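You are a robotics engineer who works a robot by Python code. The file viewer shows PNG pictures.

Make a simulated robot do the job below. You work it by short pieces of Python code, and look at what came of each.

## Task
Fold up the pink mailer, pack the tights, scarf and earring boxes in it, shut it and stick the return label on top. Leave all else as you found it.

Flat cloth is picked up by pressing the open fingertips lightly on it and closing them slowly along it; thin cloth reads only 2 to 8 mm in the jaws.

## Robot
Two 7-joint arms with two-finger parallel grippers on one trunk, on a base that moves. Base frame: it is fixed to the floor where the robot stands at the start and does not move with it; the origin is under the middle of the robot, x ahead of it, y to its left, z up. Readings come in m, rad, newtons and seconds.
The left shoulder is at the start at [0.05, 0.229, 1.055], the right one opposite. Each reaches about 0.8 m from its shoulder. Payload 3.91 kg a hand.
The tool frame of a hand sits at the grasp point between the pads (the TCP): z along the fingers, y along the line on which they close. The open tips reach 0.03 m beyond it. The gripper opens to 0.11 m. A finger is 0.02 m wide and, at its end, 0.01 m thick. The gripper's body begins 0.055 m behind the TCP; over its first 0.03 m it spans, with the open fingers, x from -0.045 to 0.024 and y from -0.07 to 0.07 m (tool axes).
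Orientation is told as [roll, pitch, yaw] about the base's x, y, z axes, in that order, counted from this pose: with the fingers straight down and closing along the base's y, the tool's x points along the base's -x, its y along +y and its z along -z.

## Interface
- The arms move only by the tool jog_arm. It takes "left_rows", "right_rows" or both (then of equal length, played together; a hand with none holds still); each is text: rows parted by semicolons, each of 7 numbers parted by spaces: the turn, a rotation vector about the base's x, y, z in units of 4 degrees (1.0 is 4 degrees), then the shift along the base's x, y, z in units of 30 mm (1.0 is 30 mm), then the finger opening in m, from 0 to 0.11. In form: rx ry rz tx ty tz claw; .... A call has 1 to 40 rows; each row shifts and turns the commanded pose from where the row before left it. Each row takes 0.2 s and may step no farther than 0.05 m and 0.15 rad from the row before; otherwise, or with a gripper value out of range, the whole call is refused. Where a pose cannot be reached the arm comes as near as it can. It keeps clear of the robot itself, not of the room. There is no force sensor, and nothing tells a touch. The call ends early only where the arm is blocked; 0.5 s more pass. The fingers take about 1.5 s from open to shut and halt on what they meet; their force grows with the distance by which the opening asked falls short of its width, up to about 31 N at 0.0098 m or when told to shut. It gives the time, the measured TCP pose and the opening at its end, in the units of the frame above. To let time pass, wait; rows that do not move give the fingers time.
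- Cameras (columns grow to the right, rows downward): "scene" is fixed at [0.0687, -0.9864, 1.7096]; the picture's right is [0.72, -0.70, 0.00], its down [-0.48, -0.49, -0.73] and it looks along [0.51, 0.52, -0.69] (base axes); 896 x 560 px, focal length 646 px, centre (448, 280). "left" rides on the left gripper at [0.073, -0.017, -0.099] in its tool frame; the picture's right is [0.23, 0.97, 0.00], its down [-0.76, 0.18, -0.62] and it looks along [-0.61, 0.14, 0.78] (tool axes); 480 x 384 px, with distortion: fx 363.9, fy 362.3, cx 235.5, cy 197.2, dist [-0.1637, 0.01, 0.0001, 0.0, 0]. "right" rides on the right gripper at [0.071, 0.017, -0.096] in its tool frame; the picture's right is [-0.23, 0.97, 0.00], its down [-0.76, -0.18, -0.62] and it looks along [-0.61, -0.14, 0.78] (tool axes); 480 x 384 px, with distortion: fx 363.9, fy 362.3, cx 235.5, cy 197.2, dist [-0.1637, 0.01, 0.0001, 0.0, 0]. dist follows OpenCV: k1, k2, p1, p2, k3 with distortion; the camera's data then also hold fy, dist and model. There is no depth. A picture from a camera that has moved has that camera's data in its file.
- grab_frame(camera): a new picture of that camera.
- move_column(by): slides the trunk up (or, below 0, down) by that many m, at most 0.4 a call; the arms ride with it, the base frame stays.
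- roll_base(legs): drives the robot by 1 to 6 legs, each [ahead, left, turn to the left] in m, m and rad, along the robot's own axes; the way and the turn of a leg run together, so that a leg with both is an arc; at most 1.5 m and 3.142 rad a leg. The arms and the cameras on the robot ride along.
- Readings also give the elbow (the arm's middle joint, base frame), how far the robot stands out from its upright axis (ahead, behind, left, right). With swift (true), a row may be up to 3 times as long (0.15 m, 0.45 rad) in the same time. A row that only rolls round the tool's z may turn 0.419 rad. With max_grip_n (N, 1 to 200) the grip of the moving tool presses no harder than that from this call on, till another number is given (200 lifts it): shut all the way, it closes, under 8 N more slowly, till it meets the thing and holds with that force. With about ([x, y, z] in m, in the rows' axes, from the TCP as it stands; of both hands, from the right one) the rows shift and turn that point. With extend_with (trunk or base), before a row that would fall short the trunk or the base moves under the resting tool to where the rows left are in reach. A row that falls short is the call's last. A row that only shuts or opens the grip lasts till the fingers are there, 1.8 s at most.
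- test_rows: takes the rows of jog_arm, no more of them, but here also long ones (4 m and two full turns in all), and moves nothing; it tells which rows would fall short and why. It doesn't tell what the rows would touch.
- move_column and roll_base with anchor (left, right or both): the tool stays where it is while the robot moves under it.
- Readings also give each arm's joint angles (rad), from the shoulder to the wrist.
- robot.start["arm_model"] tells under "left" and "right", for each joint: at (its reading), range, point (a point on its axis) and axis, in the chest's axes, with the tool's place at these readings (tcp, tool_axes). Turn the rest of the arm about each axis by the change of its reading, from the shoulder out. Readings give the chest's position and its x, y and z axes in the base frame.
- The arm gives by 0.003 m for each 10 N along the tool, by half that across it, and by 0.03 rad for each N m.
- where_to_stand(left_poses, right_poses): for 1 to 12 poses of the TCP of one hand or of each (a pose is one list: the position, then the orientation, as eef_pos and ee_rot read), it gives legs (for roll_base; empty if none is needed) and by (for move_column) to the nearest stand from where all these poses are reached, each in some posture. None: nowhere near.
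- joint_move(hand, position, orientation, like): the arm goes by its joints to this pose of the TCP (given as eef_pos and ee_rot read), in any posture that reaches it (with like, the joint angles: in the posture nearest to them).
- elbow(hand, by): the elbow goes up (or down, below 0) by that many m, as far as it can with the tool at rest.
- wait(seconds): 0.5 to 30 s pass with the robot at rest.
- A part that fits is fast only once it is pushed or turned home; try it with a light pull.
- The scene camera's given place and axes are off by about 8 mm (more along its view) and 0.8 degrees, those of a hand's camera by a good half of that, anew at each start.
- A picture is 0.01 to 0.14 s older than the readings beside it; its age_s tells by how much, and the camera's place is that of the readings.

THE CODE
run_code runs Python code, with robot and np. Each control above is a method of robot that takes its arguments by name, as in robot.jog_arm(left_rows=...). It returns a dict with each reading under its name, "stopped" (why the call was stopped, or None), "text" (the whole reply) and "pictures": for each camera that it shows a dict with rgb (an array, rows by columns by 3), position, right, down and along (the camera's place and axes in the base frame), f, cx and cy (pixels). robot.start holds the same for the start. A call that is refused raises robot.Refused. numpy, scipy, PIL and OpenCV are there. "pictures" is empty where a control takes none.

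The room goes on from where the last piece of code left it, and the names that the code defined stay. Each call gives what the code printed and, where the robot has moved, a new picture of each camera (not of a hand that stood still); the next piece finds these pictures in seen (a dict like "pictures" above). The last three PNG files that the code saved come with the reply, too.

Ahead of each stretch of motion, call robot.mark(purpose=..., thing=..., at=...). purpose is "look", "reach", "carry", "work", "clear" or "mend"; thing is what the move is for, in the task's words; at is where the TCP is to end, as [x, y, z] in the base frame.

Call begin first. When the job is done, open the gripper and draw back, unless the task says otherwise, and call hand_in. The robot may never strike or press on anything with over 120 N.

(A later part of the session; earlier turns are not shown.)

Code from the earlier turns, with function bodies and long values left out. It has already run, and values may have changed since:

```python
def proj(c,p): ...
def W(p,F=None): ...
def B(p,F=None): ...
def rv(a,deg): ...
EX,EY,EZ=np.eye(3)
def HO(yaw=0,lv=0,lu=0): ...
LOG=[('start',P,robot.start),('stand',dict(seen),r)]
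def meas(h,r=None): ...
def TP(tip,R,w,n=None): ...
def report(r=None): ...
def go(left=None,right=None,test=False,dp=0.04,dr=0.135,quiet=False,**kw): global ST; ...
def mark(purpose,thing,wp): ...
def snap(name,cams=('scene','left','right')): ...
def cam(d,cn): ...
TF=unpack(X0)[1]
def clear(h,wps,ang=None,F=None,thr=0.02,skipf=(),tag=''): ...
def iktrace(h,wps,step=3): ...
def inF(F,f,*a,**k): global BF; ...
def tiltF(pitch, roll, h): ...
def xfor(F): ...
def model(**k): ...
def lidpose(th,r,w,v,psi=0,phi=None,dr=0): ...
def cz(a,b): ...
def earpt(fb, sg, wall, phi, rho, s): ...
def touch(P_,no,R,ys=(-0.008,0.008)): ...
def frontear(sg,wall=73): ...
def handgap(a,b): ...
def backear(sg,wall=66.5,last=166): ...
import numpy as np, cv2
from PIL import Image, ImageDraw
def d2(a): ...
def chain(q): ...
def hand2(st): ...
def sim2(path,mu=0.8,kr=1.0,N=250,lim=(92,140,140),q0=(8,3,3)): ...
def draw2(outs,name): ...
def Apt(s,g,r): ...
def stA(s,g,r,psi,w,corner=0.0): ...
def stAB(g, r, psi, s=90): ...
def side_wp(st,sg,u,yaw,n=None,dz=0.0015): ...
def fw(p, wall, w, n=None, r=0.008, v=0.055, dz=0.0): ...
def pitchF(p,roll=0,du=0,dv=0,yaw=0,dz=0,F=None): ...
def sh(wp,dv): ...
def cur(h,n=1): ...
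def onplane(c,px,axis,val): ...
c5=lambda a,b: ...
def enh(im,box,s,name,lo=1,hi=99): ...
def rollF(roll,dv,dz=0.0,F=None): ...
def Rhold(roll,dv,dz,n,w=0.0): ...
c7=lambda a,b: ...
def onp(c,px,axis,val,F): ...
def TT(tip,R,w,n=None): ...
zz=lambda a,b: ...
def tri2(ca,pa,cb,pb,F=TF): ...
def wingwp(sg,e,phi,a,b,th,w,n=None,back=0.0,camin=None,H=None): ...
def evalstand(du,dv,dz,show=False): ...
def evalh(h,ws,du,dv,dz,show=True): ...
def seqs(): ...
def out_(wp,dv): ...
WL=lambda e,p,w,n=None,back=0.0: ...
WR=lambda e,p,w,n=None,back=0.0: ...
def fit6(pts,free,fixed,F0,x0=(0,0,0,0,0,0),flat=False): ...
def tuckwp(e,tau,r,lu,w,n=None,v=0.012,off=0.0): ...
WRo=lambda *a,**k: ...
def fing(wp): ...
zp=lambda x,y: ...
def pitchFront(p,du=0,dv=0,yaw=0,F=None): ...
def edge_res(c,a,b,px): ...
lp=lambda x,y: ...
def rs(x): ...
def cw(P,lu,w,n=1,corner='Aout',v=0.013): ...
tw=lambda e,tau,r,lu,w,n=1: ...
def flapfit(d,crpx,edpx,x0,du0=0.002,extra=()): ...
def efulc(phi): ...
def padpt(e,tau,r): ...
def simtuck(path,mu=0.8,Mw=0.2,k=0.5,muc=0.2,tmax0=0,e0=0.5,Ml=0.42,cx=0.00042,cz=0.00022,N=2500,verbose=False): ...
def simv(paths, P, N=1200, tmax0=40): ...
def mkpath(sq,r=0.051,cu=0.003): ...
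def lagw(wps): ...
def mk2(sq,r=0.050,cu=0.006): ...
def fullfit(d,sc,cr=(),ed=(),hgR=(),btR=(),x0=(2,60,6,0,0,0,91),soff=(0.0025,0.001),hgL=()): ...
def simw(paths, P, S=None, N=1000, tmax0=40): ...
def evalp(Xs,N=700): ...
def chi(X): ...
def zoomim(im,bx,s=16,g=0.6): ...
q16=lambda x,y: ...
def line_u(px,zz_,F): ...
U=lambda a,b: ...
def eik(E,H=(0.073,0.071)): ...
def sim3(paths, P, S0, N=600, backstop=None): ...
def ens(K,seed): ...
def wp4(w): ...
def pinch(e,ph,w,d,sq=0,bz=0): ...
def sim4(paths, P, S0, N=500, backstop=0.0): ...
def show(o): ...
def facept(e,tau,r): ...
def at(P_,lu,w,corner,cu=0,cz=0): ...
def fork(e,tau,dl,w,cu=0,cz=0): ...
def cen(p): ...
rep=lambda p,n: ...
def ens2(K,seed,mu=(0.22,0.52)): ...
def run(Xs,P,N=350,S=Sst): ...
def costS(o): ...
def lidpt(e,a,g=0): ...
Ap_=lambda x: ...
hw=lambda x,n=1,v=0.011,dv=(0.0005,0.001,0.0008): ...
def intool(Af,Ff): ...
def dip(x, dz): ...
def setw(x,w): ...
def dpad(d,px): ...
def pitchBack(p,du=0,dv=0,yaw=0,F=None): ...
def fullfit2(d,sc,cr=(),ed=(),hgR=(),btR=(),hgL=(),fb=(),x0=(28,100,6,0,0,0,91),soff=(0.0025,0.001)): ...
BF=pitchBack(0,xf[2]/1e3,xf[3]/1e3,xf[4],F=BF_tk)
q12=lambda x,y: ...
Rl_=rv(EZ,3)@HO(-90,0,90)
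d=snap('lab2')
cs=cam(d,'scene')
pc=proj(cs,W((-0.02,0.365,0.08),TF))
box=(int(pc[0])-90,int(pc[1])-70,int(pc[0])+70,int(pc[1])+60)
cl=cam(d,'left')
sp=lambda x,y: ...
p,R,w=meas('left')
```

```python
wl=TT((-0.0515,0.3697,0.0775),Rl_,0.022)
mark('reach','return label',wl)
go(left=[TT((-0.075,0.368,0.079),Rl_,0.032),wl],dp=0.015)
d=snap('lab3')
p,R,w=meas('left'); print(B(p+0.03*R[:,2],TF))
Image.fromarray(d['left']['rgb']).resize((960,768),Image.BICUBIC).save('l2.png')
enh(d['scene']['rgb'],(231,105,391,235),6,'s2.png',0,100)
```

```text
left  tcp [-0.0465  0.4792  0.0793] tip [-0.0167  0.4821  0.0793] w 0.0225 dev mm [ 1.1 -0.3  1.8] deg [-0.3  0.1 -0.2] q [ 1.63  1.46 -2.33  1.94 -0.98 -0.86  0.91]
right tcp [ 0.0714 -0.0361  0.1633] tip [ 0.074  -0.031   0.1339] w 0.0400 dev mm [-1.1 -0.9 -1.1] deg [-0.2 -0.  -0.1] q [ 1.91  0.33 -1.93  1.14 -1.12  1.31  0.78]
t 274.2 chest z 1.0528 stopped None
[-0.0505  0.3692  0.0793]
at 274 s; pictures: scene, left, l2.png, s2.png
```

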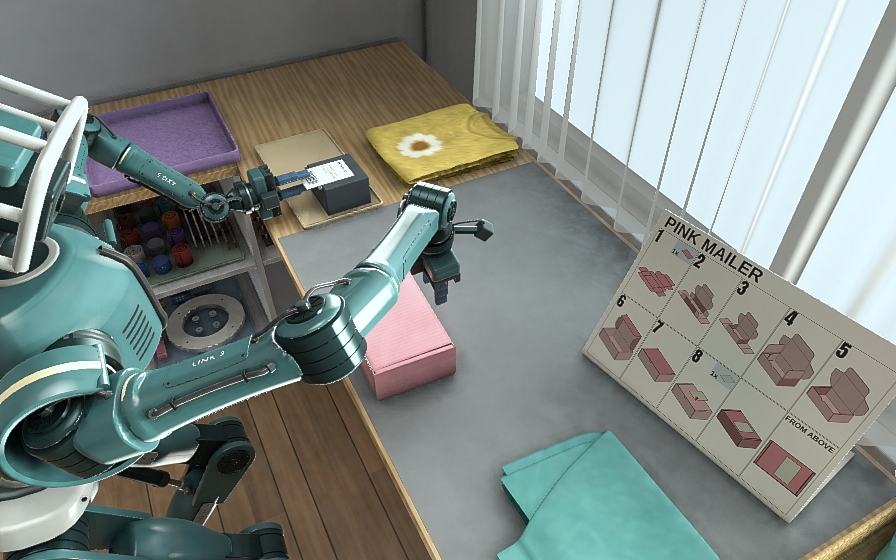

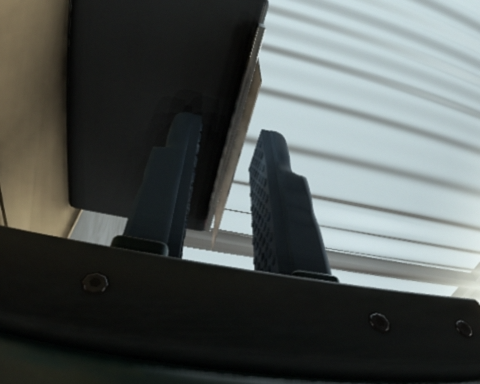

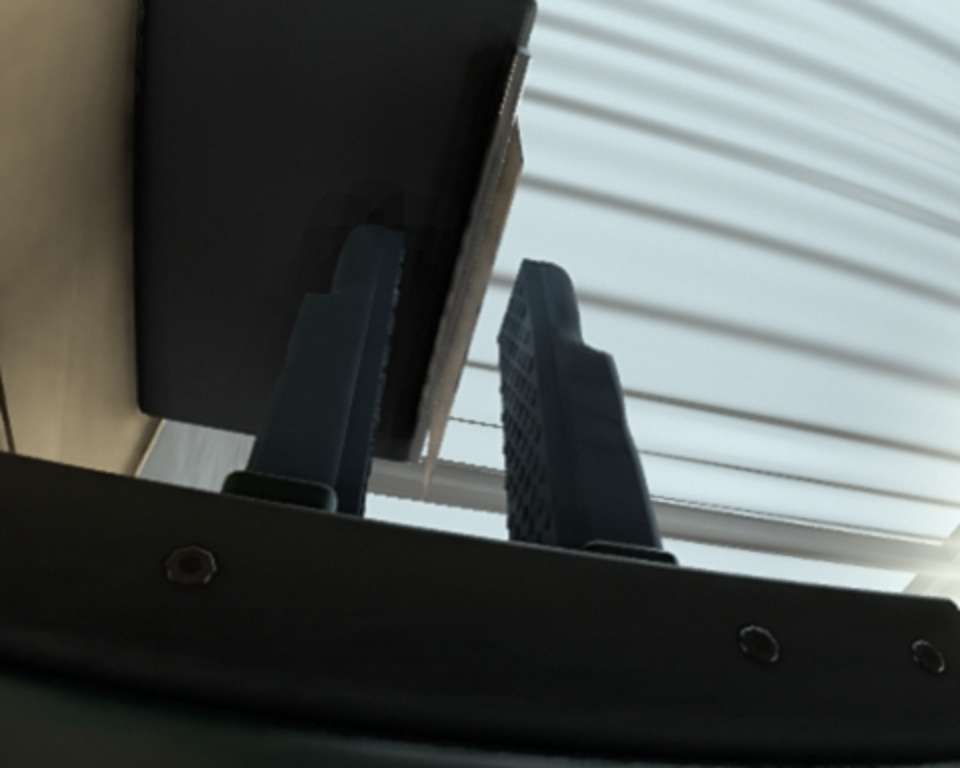

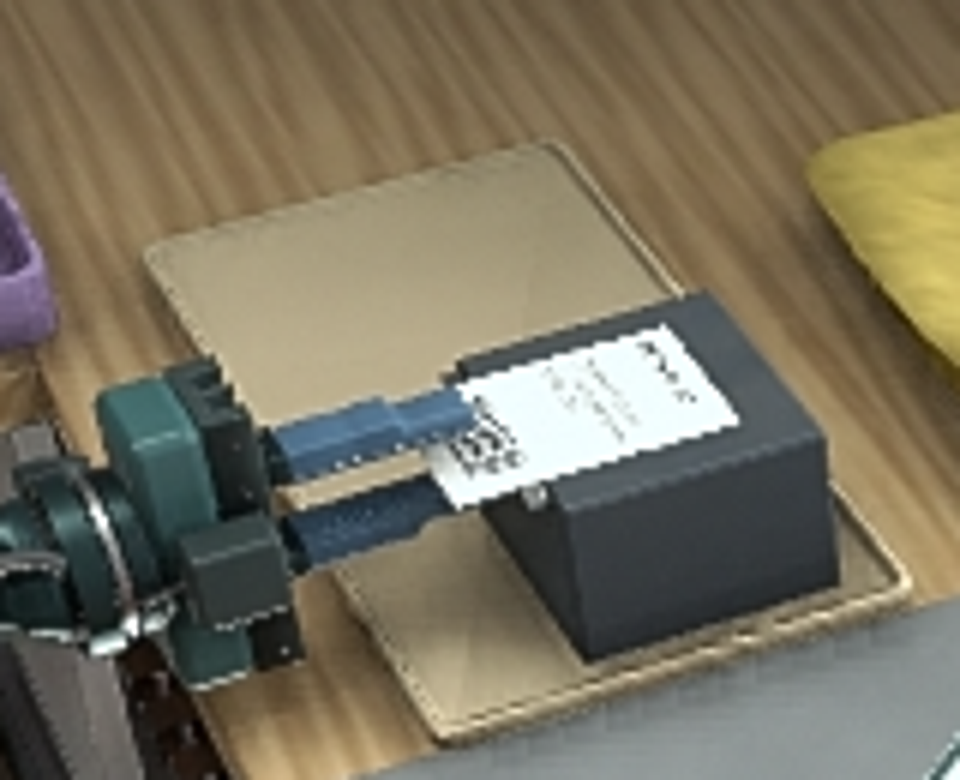

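```python
d2=[x for x in LOG if x[0]=='lab2'][-1][1]
cl=cam(d,'left'); cl2=cam(d2,'left'); cs=cam(d,'scene')
print('FR',tri2(cl,lp(427,490),cl2,lp(406,352)),tri2(cl,lp(427,490),cs,sp(458,507)))
print('FL',tri2(cl,lp(522,162),cl2,lp(479,43)),tri2(cl,lp(522,162),cs,sp(389,407)))
print('bar R',tri2(cl,lp(417,458),cs,sp(537,497)))
print('bar L',tri2(cl,lp(523,50),cs,sp(450,378)))
p,R,w=meas('left')
for s in (-1,1):
  for x in (-0.01,0.01):
    q=p+0.03*R[:,2]+s*w/2*R[:,1]+x*R[:,0]
    print(s,x,B(q,TF),(np.array(proj(cl,q))+.5)*2)
enh(d['left']['rgb'],(160,10,320,260),4,'l3.png',0,70)
```

```text
FR (array([-0.0596,  0.3206,  0.0804]), np.float64(0.0003)) (array([-0.0685,  0.3291,  0.0794]), np.float64(0.0003))
FL (array([-0.0699,  0.4038,  0.0796]), np.float64(0.0003)) (array([-0.0712,  0.4044,  0.0797]), np.float64(0.0009))
bar R (array([-0.0418,  0.3164,  0.0805]), np.float64(0.0034))
bar L (array([-0.043 ,  0.4167,  0.0781]), np.float64(0.0))
-1 -0.01 [-0.05    0.3592  0.0681] [406.992  319.7064]
-1 0.01 [-0.051   0.3792  0.068 ] [425.3438 236.5416]
1 -0.01 [-0.0499  0.3593  0.0906] [509.5892 339.6058]
1 0.01 [-0.0509  0.3793  0.0905] [535.5537 259.7895]
at 274 s; pictures: l3.png
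```

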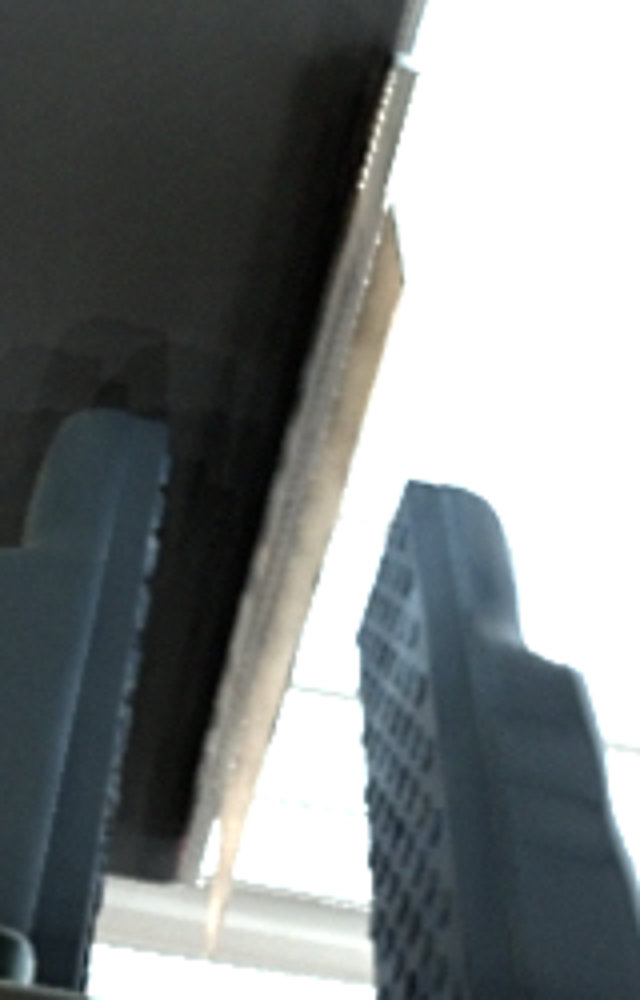

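```python
w1=TT((-0.0522,0.3697,0.0800),Rl_,0.012); w2=TT((-0.0522,0.3697,0.0800),Rl_,0.0)
mark('reach','return label',w2)
go(left=[w1,w2],dp=0.015,max_grip_n=200)
p,R,w=meas('left'); print(B(p+0.03*R[:,2],TF),w)
d=snap('lab4')
Image.fromarray(d['left']['rgb']).resize((960,768),Image.BICUBIC).save('l2.png')
enh(d['scene']['rgb'],(231,105,391,235),6,'s2.png',0,100)
```

```text
left  tcp [-0.0478  0.4779  0.082 ] tip [-0.0179  0.4809  0.0822] w 0.0000 dev mm [ 0.5 -1.6  2. ] deg [-0.1 -0.4 -0.1] q [ 1.64  1.46 -2.32  1.96 -0.98 -0.86  0.9 ]
right tcp [ 0.0712 -0.0362  0.1634] tip [ 0.0738 -0.0311  0.134 ] w 0.0400 dev mm [-1.2 -1.  -1. ] deg [-0.2 -0.  -0.1] q [ 1.91  0.33 -1.93  1.14 -1.12  1.31  0.78]
t 274.8 chest z 1.0529 stopped None
[-0.0518  0.3681  0.0822] 0.0
at 275 s; pictures: scene, left, l2.png, s2.png
```

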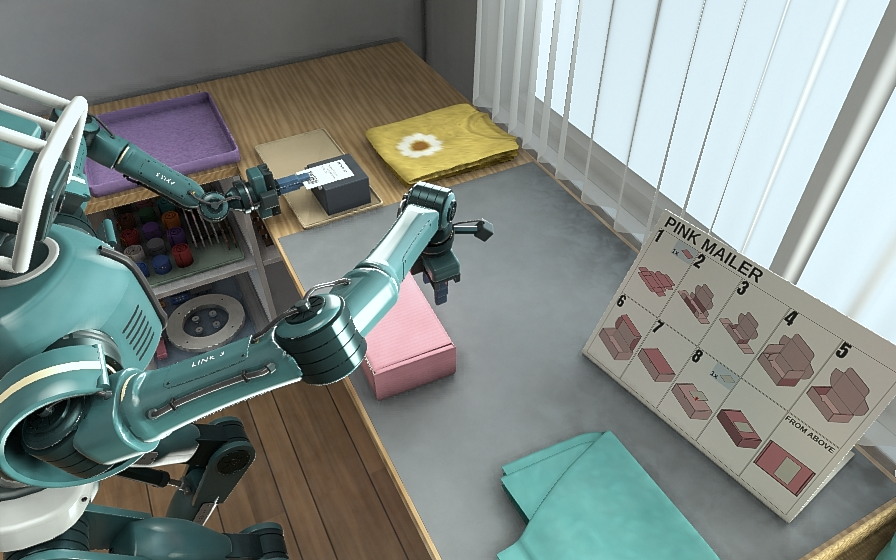

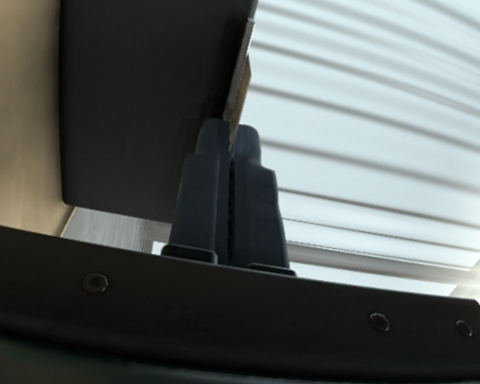

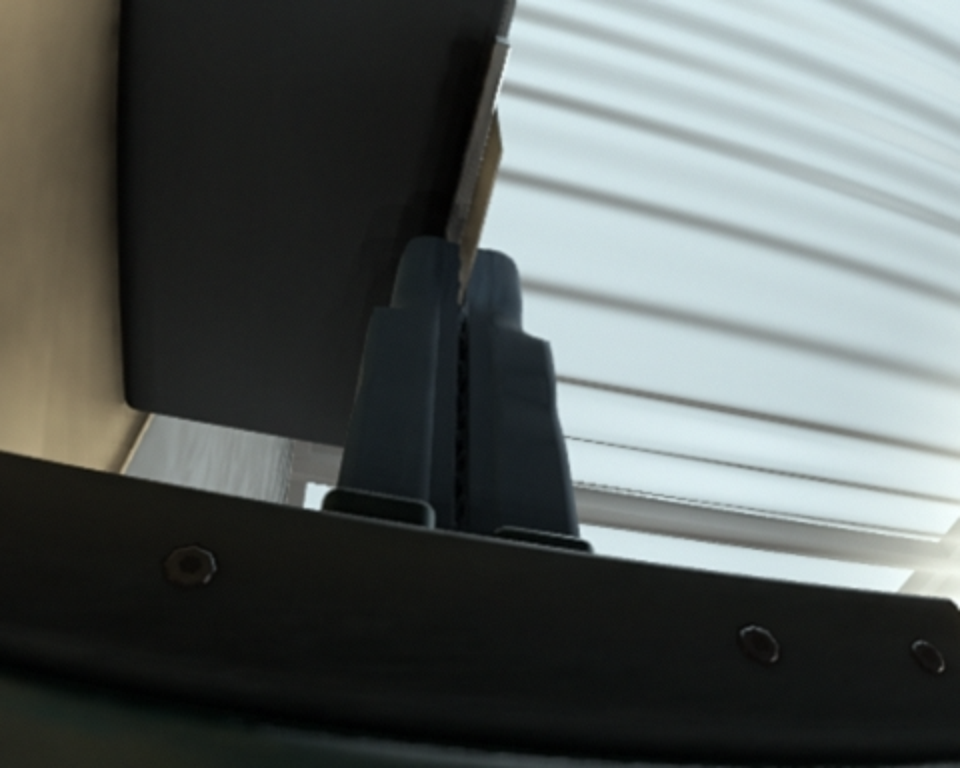

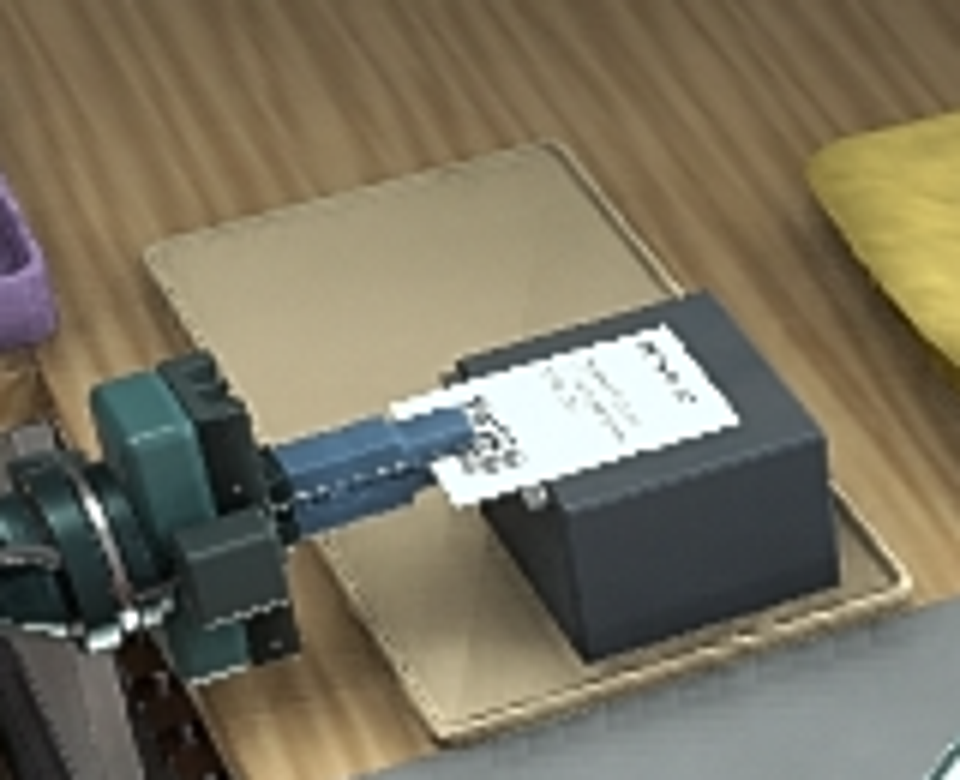

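```python
Rl2=rv(EZ,3)@HO(-90,0,85)
w3=TT((-0.049,0.3697,0.108),Rl2,0.0)
mark('work','return label',w3)
go(left=[TT((-0.0515,0.3697,0.090),rv(EZ,3)@HO(-90,0,88),0.0),w3],dp=0.008)
p,R,w=meas('left'); print(B(p+0.03*R[:,2],TF),w)
d=snap('lab5')
Image.fromarray(d['left']['rgb']).resize((960,768),Image.BICUBIC).save('l2.png')
enh(d['scene']['rgb'],(231,105,391,235),6,'s2.png',0,100)
```

```text
left  tcp [-0.0461  0.4769  0.1104] tip [-0.0164  0.4799  0.1078] w 0.0000 dev mm [-1.2 -2.7 -0.2] deg [-0.1  0.  -0. ] q [ 1.73  1.56 -2.24  2.04 -0.74 -0.66  0.65]
right tcp [ 0.0714 -0.0362  0.1633] tip [ 0.074  -0.0311  0.1339] w 0.0400 dev mm [-1.  -1.  -1.1] deg [-0.2 -0.  -0.1] q [ 1.91  0.33 -1.93  1.14 -1.12  1.31  0.78]
t 276.3 chest z 1.0528 stopped None
[-0.0503  0.367   0.1078] 0.0
at 276 s; pictures: scene, left, l2.png, s2.png
```

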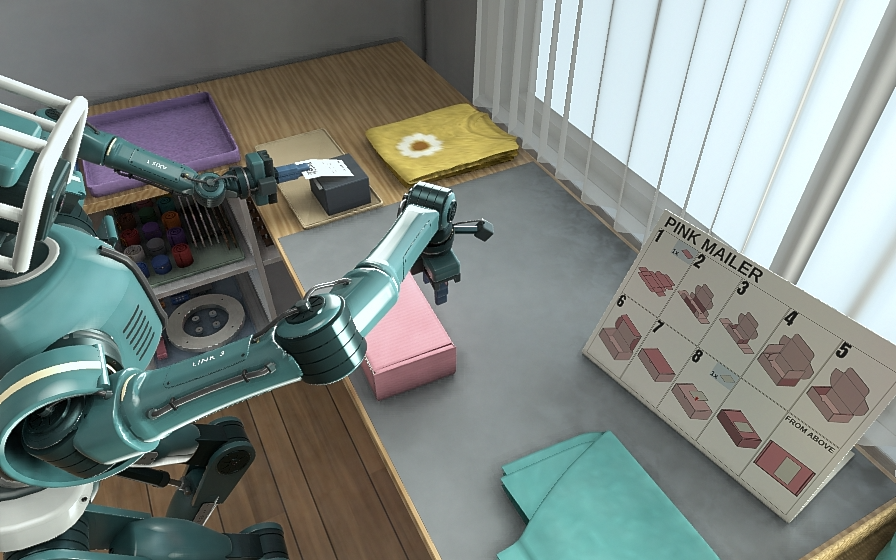

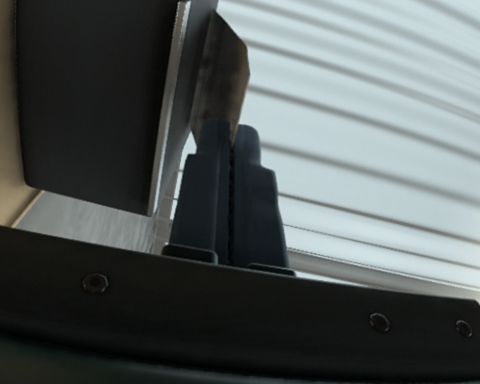

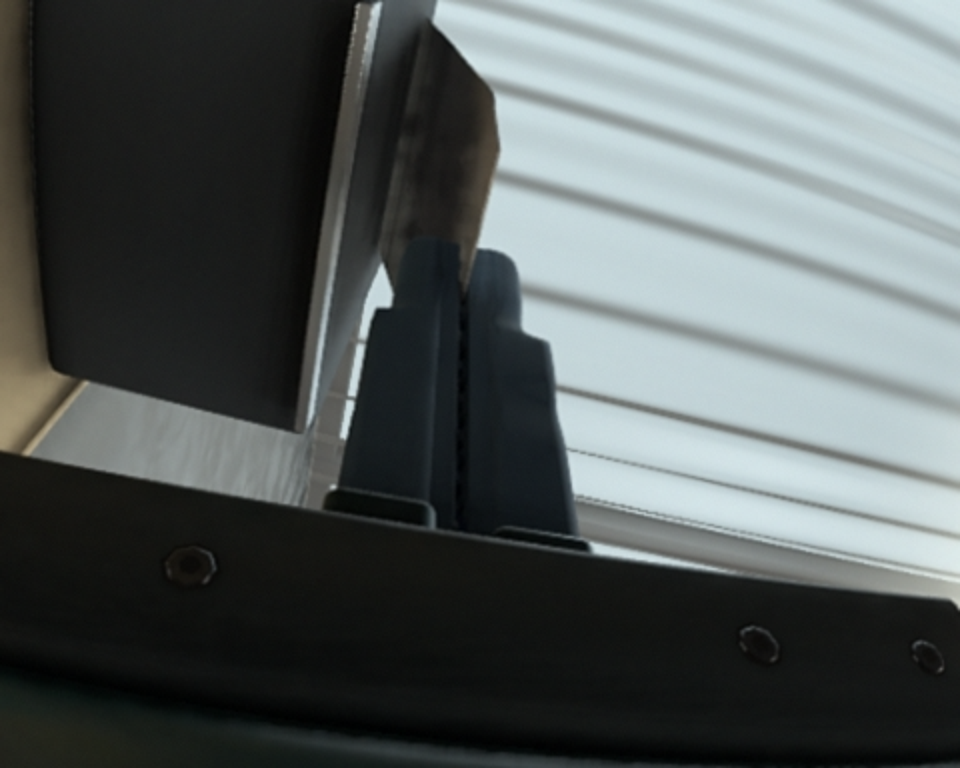

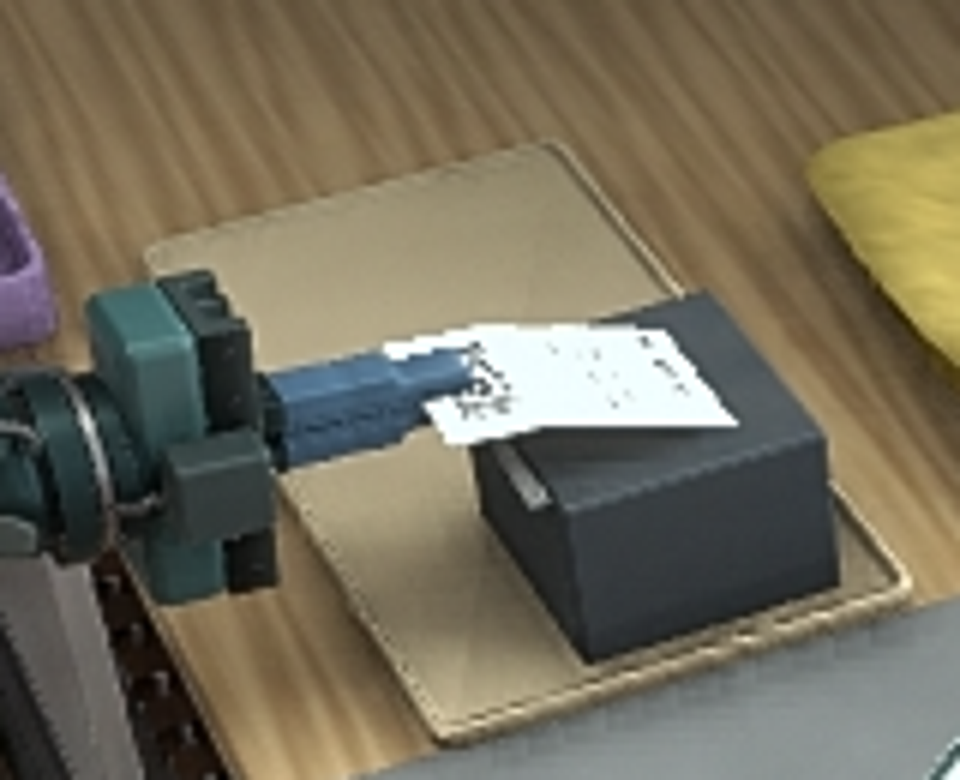

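```python
w4=TT((-0.058,0.345,0.160),rv(EZ,2)@HO(-90,0,85),0.0)
print(iktrace('left',[w4],3) if False else '')
mark('carry','return label',w4)
go(left=[TT((-0.049,0.3697,0.135),Rl2,0.0),w4],dp=0.014)
p,R,w=meas('left'); print(B(p+0.03*R[:,2],TF),w)
d=snap('lab6')
Image.fromarray(d['left']['rgb']).resize((960,768),Image.BICUBIC).save('l2.png')
enh(d['scene']['rgb'],(231,105,391,235),6,'s2.png',0,100)
```

```text
left  tcp [-0.0544  0.4533  0.1588] tip [-0.0246  0.456   0.1562] w 0.0000 dev mm [-1.5 -1.7 -3.8] deg [-0.2  0.   0.3] q [ 1.78  1.63 -2.12  2.18 -0.45 -0.62  0.35]
right tcp [ 0.0714 -0.0362  0.1632] tip [ 0.074  -0.0311  0.1338] w 0.0400 dev mm [-1.  -1.  -1.2] deg [-0.2 -0.  -0.1] q [ 1.91  0.33 -1.93  1.14 -1.12  1.31  0.78]
t 277.6 chest z 1.0528 stopped None
[-0.0596  0.3435  0.1562] 0.0
at 278 s; pictures: scene, left, l2.png, s2.png
```

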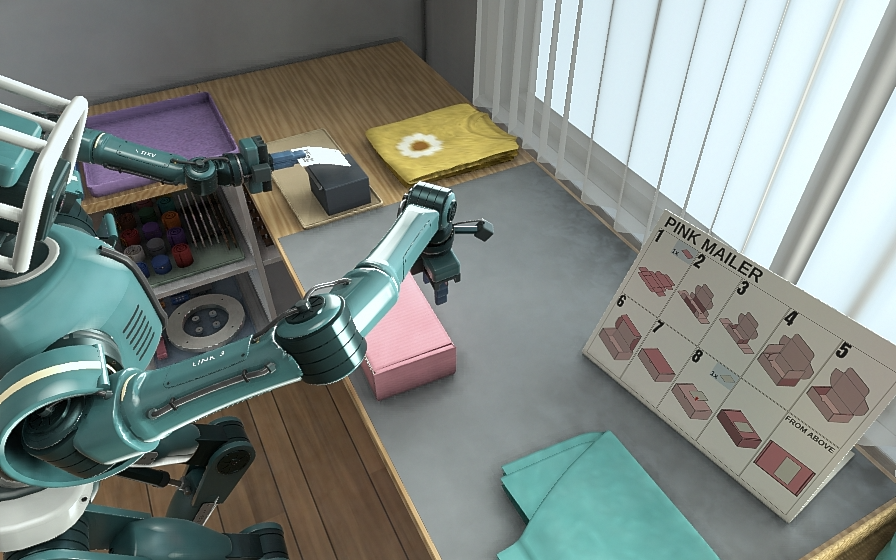

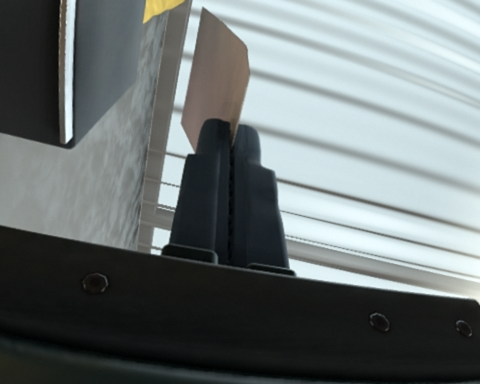

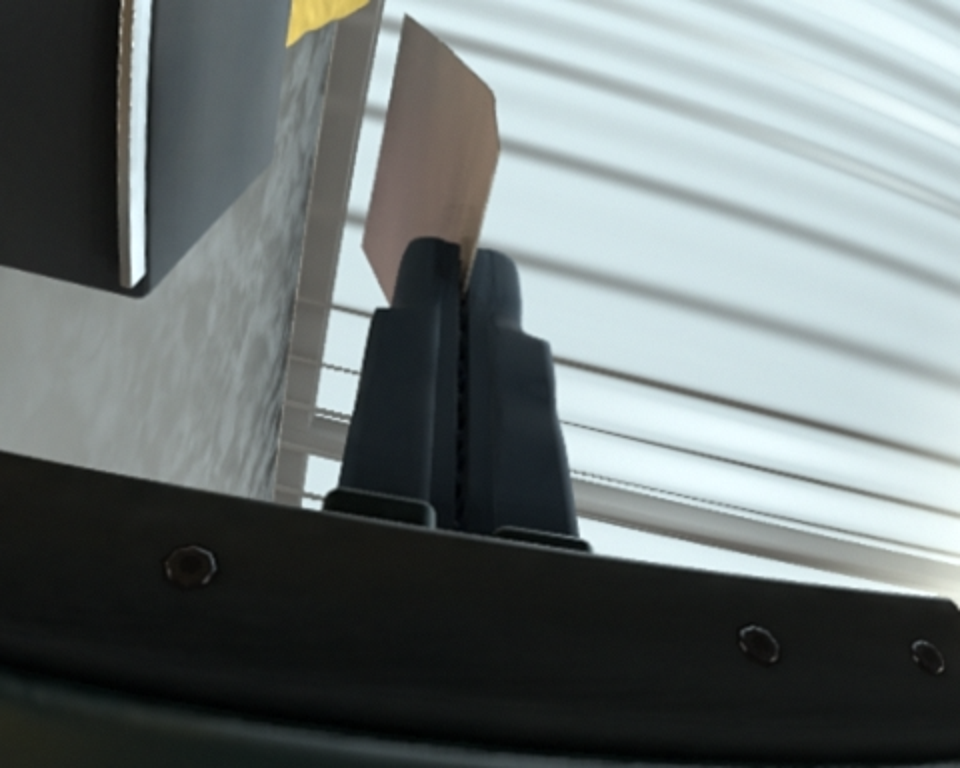

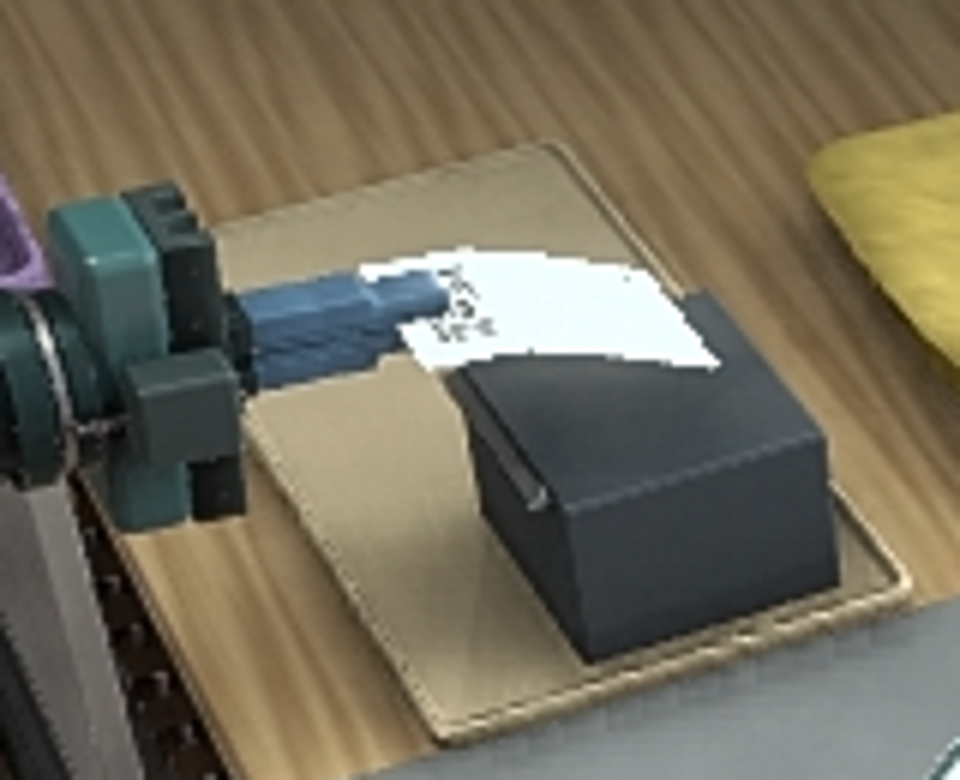

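```python
cl=cam(d,'left'); cs=cam(d,'scene')
p,R,w=meas('left'); tip=p+0.03*R[:,2]
for nm,a,b in (('farR',lp(362,244),sp(721,368)),('farL',lp(406,13),sp(645,268)),('nearL',lp(499,148),sp(360,268))):
    x,e=tri2(cl,a,cs,b); print(nm,x,e,'rel tip TF',np.round(x-B(tip,TF),4),'tool',np.round(R.T@(W(x,TF)-tip),4))
enh(d['scene']['rgb'],(660,360,860,520),5,'card.png',0,100)
Image.fromarray(d['right']['rgb']).resize((960,768),Image.BICUBIC).save('r2.png')
print([ (x[0]) for x in LOG])
```

```text
farR [0.0324 0.305  0.1242] 0.0001 rel tip TF [ 0.092  -0.0385 -0.032 ] tool [-0.042  -0.0241  0.0929]
farL [0.031  0.3818 0.1248] 0.0008 rel tip TF [ 0.0906  0.0383 -0.0314] tool [ 0.0348 -0.0231  0.0945]
nearL [-0.0768  0.3803  0.1572] 0.0 rel tip TF [-0.0172  0.0368  0.001 ] tool [ 0.0374 -0.0003 -0.0157]
['start', 'stand', 'hover1', 'frontEL0', 'frontEL1', 'front105', 'frontEL2', 'front28', 'dragged', 'dragged2', 'front105b', 'swap', 'front45', 'front110', 'front110rel', 'front110rel2', 'front160', 'front160rel', 'prelift', 'lifted', 'propped', 'back100', 'back104', 'back142', 'backrel', 'earFL', 'shifted', 'preBL', 'earBL', 'preFR', 'earFR', 'a36', 'a37', 'a38', 'a39', 'a40', 'a41', 'a42', 'a43', 'a44', 'a45', 'a46', 'a47', 'a48', 'a49', 'a50', 'a51', 'a52', 'a53', 'a54', 'a55', 'a56', 'a57', 'a58', 'a59', 'a60', 'a61', 'a62', 'a63', 'a64', 'a65', 'a66', 'a67', 'a68', 'a69', 'a70', 'a71', 'a72', 'a73', 'a74', 'resume', 'tk1', 'tk2', 'tk3', 'tk4', 'tk5', 'tk6', 'tk7', 'tk8', 'tk9', 'tk10', 'tk11', 'tk12', 'tk13', 'tk14', 'tk15', 'tk16', 'tk17', 'tk18', 'tk19', 'shut1', 'lab1', 'lab2', 'lab3', 'lab4', 'lab5', 'lab6']
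at 278 s; pictures: card.png, r2.png
```

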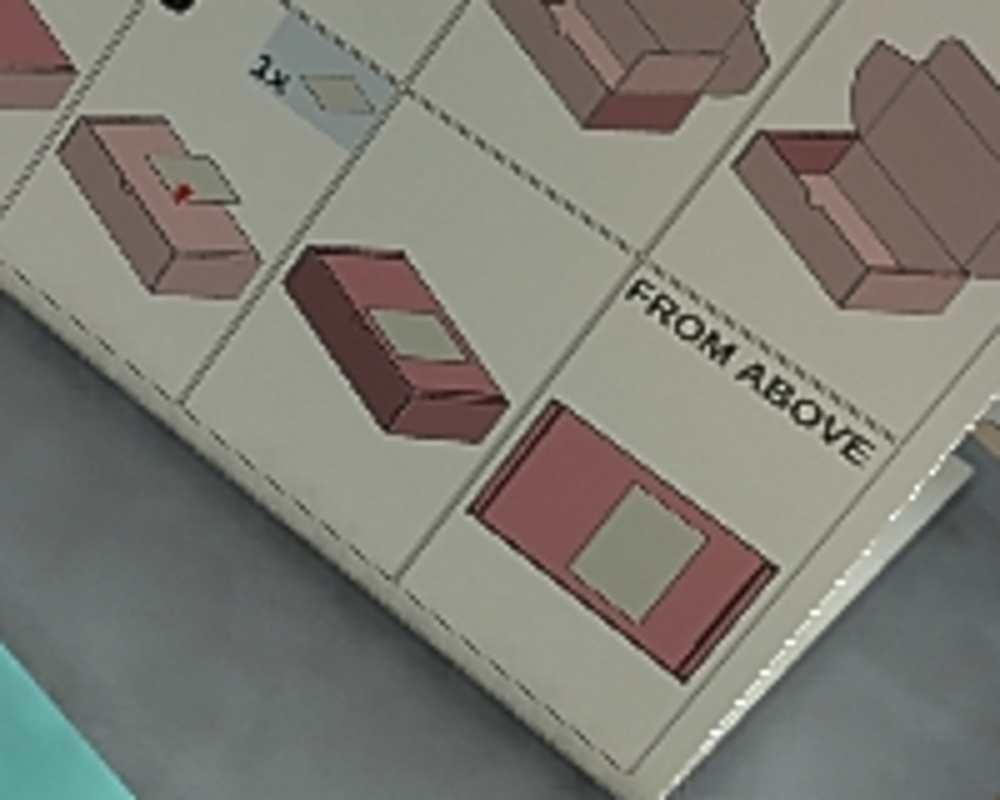

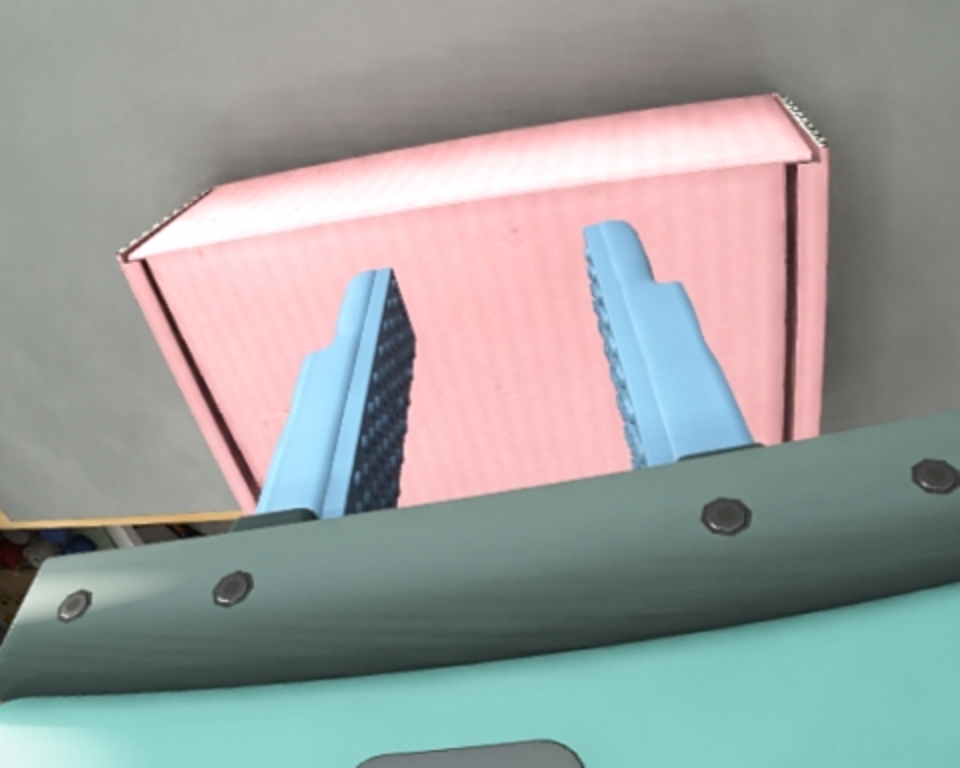

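```python
Ra=rv(EZ,1.3)@HO(-90,0,84); Rb=rv(EZ,1.3)@HO(-90,0,80)
L1=TT((-0.088,0.15,0.155),HO(-90,0,85),0.0)
L2=TP((-0.035,0.03,0.135),Ra,0.0)
L3=TP((-0.033,-0.015,0.116),Ra,0.0)
L4=TP((-0.039,-0.015,0.087),Rb,0.0)
Rr=HO(-180,0,0)
R1=TP((0.052,-0.018,0.125),Rr,0.04)
R2=TP((0.044,-0.018,0.072),Rr,0.04)
print(iktrace('left',[L1,L2,L3,L4],4)); print(iktrace('right',[R1,R2,TP((-0.043,-0.018,0.072),Rr,0.04)],4))
print(handgap(L3,R1),handgap(L4,R2))
```

```text
0 err 0.000 marg 0.25 [ 1.66  1.57 -2.02  2.26 -0.41 -0.76  0.31] elbow [-0.48  0.56  0.26]
4 err 0.000 marg 0.05 [ 1.33  1.11 -1.76  2.46 -0.33 -1.37  0.15] elbow [-0.35  0.53  0.23]
8 err 0.000 marg 0.25 [ 1.1   0.5  -1.57  2.27 -0.37 -1.72 -0.08] elbow [-0.24  0.4   0.15]
12 err 0.000 marg 0.31 [ 0.88  0.08 -1.45  1.92 -0.58 -1.7  -0.25] elbow [-0.24  0.27  0.07]
13 err 0.000 marg 0.34 [ 0.79  0.08 -1.42  1.91 -0.58 -1.67 -0.27] elbow [-0.26  0.27  0.05]
None
0 err 0.000 marg 0.60 [ 1.89  0.27 -1.91  1.1  -1.15  1.41  0.82] elbow [-0.16 -0.25  0.36]
4 err 0.000 marg 0.59 [ 1.79  0.31 -1.86  1.32 -1.31  1.42  1.02] elbow [-0.16 -0.26  0.33]
6 err 0.000 marg 0.60 [ 1.81  0.4  -1.83  1.6  -1.35  1.41  1.21] elbow [-0.17 -0.29  0.34]
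None
(np.float64(0.075), 'tip+1', 'tip-1') (np.float64(0.072), 'tip+1', 'body')
at 278 s; pictures: none, as the robot has not moved
```

```python
L0=TT((-0.075,0.28,0.16),HO(-90,0,85),0.0)
path=[L0,L1,L2,L3]
t=go(left=path+[L4],test=True,dp=0.035)
clear('left',path,thr=0.04)
if t['text'].startswith('every row is in reach'):
    mark('carry','return label',L3)
    go(left=[L0,L1,L2,(L3[0],L3[1],0.0,3)],right=[cur('right',8),(R1[0],R1[1],0.04,6)],dp=0.035)
    d=snap('lab7')
    Image.fromarray(d['left']['rgb']).resize((960,768),Image.BICUBIC).save('l2.png')
    Image.fromarray(d['right']['rgb']).resize((960,768),Image.BICUBIC).save('r2.png')
    enh(d['scene']['rgb'],(300,240,500,420),5,'s2.png',0,100)
```

```text
16 rows: every row is in reach
 left 14 rows; 
left  tcp [-0.0645 -0.0156  0.117 ] tip [-0.0347 -0.0148  0.1138] w 0.0000 dev mm [-1.6  0.  -2.1] deg [0.1 0.1 0.4] q [ 1.35  0.04 -1.86  1.92 -0.13 -1.88  0.24]
right tcp [ 0.0517 -0.02    0.1529] tip [ 0.0517 -0.0199  0.1229] w 0.0400 dev mm [-0.3 -2.  -2.1] deg [0.1 0.1 0.1] q [ 1.91  0.2  -1.98  1.07 -1.12  1.45  0.83]
t 281.2 chest z 1.0564 stopped None
at 281 s; pictures: scene, right, left, l2.png, r2.png, s2.png
```

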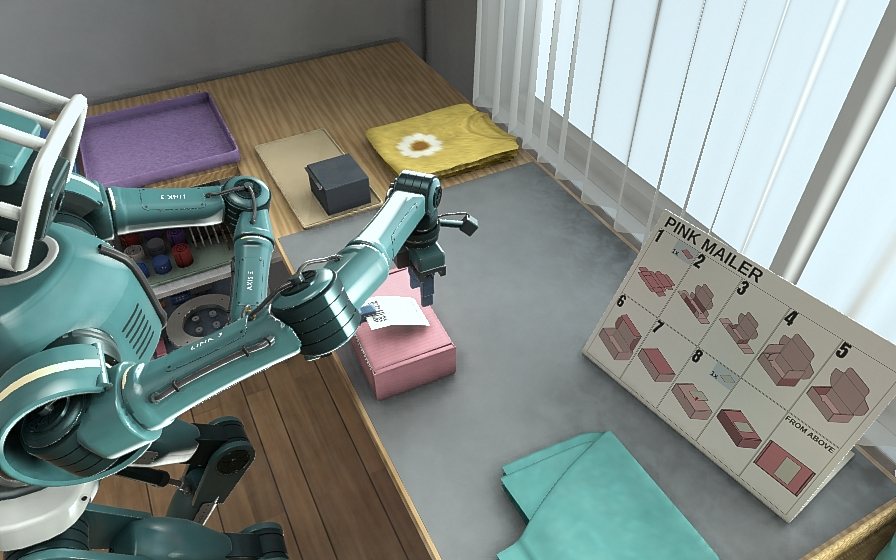

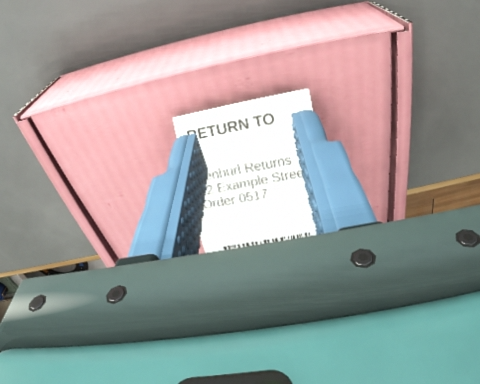

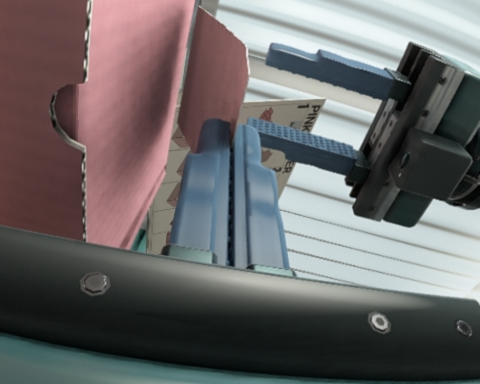

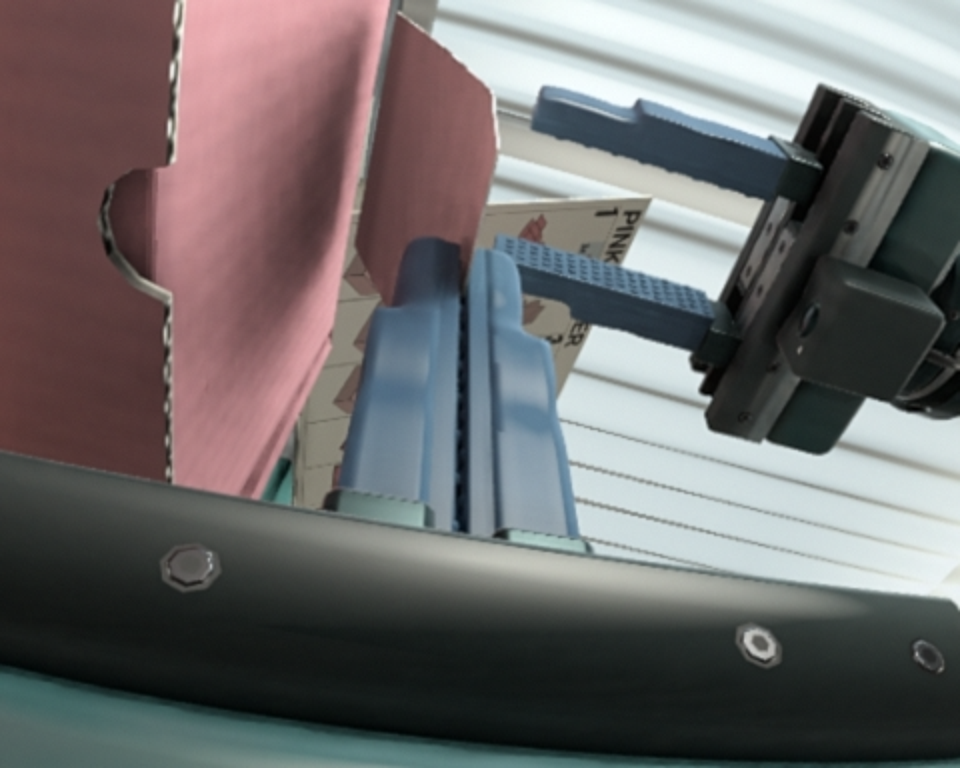

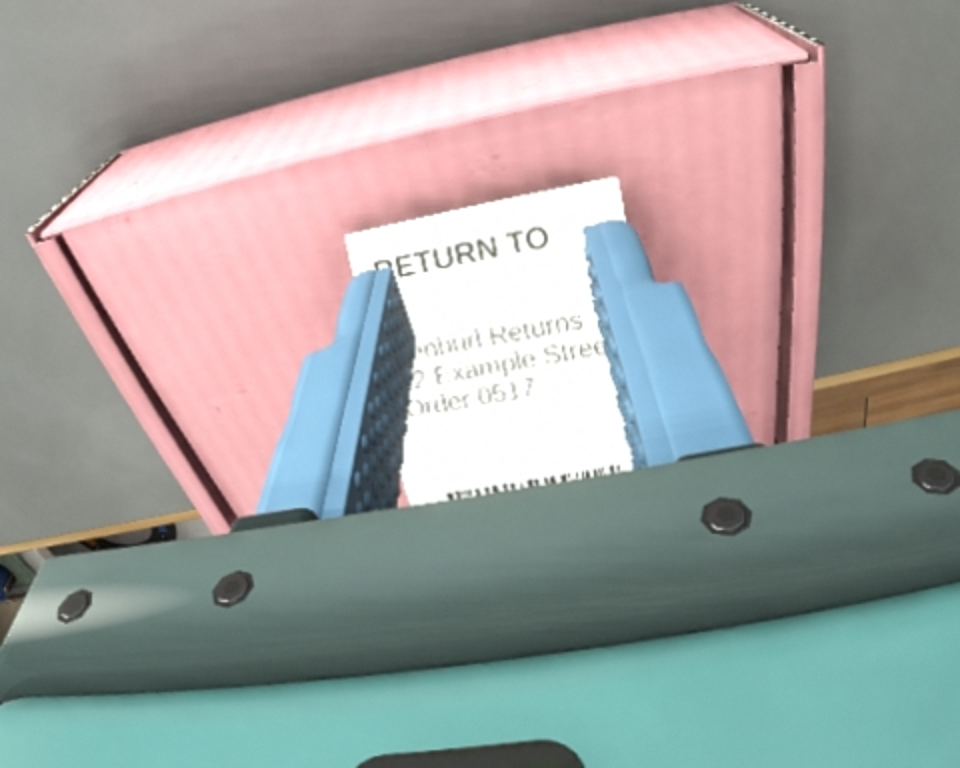

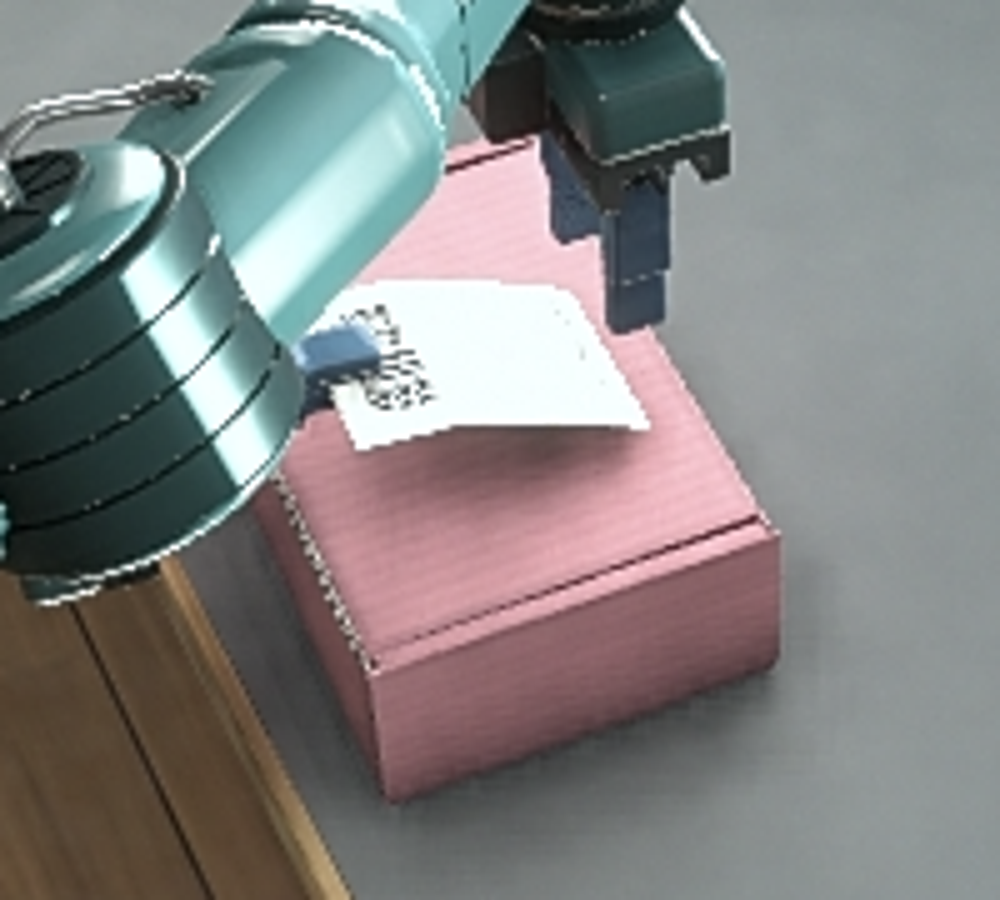

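```python
cl=cam(d,'left'); cs=cam(d,'scene'); cr=cam(d,'right')
sp2=lambda x,y:np.array([300+x/5-0.5,240+y/5-0.5])
print('farR',tri2(cr,lp(618,177),cs,sp2(649,430),BF),tri2(cr,lp(618,177),cl,lp(357,243),BF))
print('farL',tri2(cr,lp(346,234),cs,sp2(570,290),BF),tri2(cr,lp(346,234),cl,lp(400,12),BF))
print('nearR',onp(cs,sp2(358,450),2,0.115,BF))
print('lid back R',tri2(cr,lp(783,66),cs,sp2(755,512),BF),'L',tri2(cr,lp(63,236),cs,sp2(530,147),BF))
print([np.round(onp(cr,lp(*p),2,0.072,BF),4) for p in ((783,66),(63,236),(778,440),(228,520))])
print('front edge',[np.round(onp(cl,lp(*p),0,-0.072,BF),4) for p in ((186,10),(176,160),(172,300),(172,470))])
print('front edge z',[np.round(onp(cl,lp(*p),2,0.072,BF),4) for p in ((186,10),(176,160),(172,300),(172,470))])
print('back edge',[np.round(onp(cl,lp(*p),0,0.074,BF),4) for p in ((388,10),(352,200),(332,335))])
```

```text
farR (array([ 0.0522, -0.0548,  0.0772]), np.float64(0.0015)) (array([ 0.0519, -0.0541,  0.0788]), np.float64(0.0002))
farL (array([0.0531, 0.0204, 0.0796]), np.float64(0.0012)) (array([0.0522, 0.0207, 0.0792]), np.float64(0.0006))
nearR [-0.0532 -0.0555  0.115 ]
lid back R (array([ 0.0723, -0.1019,  0.0719]), np.float64(0.0011)) L (array([0.0716, 0.106 , 0.0735]), np.float64(0.0005))
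[array([ 0.0716, -0.1015,  0.072 ]), array([0.0709, 0.1075, 0.072 ]), array([-0.0611, -0.1016,  0.072 ]), array([-0.056 ,  0.1096,  0.072 ])]
front edge [array([-0.072 ,  0.0348,  0.0707]), array([-0.072 ,  0.0138,  0.0704]), array([-0.072 , -0.0097,  0.0702]), array([-0.072 , -0.0478,  0.0697])]
front edge z [array([-0.075 ,  0.0354,  0.072 ]), array([-0.0755,  0.0153,  0.072 ]), array([-0.076, -0.007,  0.072]), array([-0.0771, -0.0423,  0.072 ])]
back edge [array([0.074 , 0.0166, 0.0719]), array([ 0.074 , -0.0494,  0.0711]), array([ 0.074 , -0.1076,  0.0716])]
at 281 s; pictures: none, as the robot has not moved
```

```python
La=TP((-0.0285,-0.015,0.109),Ra,0.0,1)
Lb=TP((-0.0345,-0.015,0.098),rv(EZ,1.3)@HO(-90,0,82),0.0,2)
Lc=TP((-0.038,-0.015,0.089),Rb,0.0,2)
Rc=TP((0.044,-0.016,0.084),Rr,0.04,4)
mark('carry','return label',Lc)
go(left=[La,Lb,Lc],right=[cur('right',1),Rc])
d=snap('lab8')
def show():
    Image.fromarray(d['left']['rgb']).resize((960,768),Image.BICUBIC).save('l2.png')
    Image.fromarray(d['right']['rgb']).resize((960,768),Image.BICUBIC).save('r2.png')
    enh(d['scene']['rgb'],(300,240,500,420),5,'s2.png',0,100)
show()
```

```text
left  tcp [-0.0697 -0.018   0.093 ] tip [-0.0401 -0.0173  0.0879] w 0.0000 dev mm [-2.1 -2.4 -1.2] deg [-0.1 -0.   0.2] q [ 1.33  0.04 -1.87  1.91 -0.09 -1.86  0.27]
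right tcp [ 0.0425 -0.0151  0.1123] tip [ 0.0424 -0.0151  0.0823] w 0.0400 dev mm [-1.5  0.9 -1.7] deg [0.1 0.1 0.1] q [ 1.86  0.21 -2.    1.15 -1.15  1.37  0.89]
t 282.7 chest z 1.0528 stopped None
at 283 s; pictures: scene, right, left, l2.png, r2.png, s2.png
```

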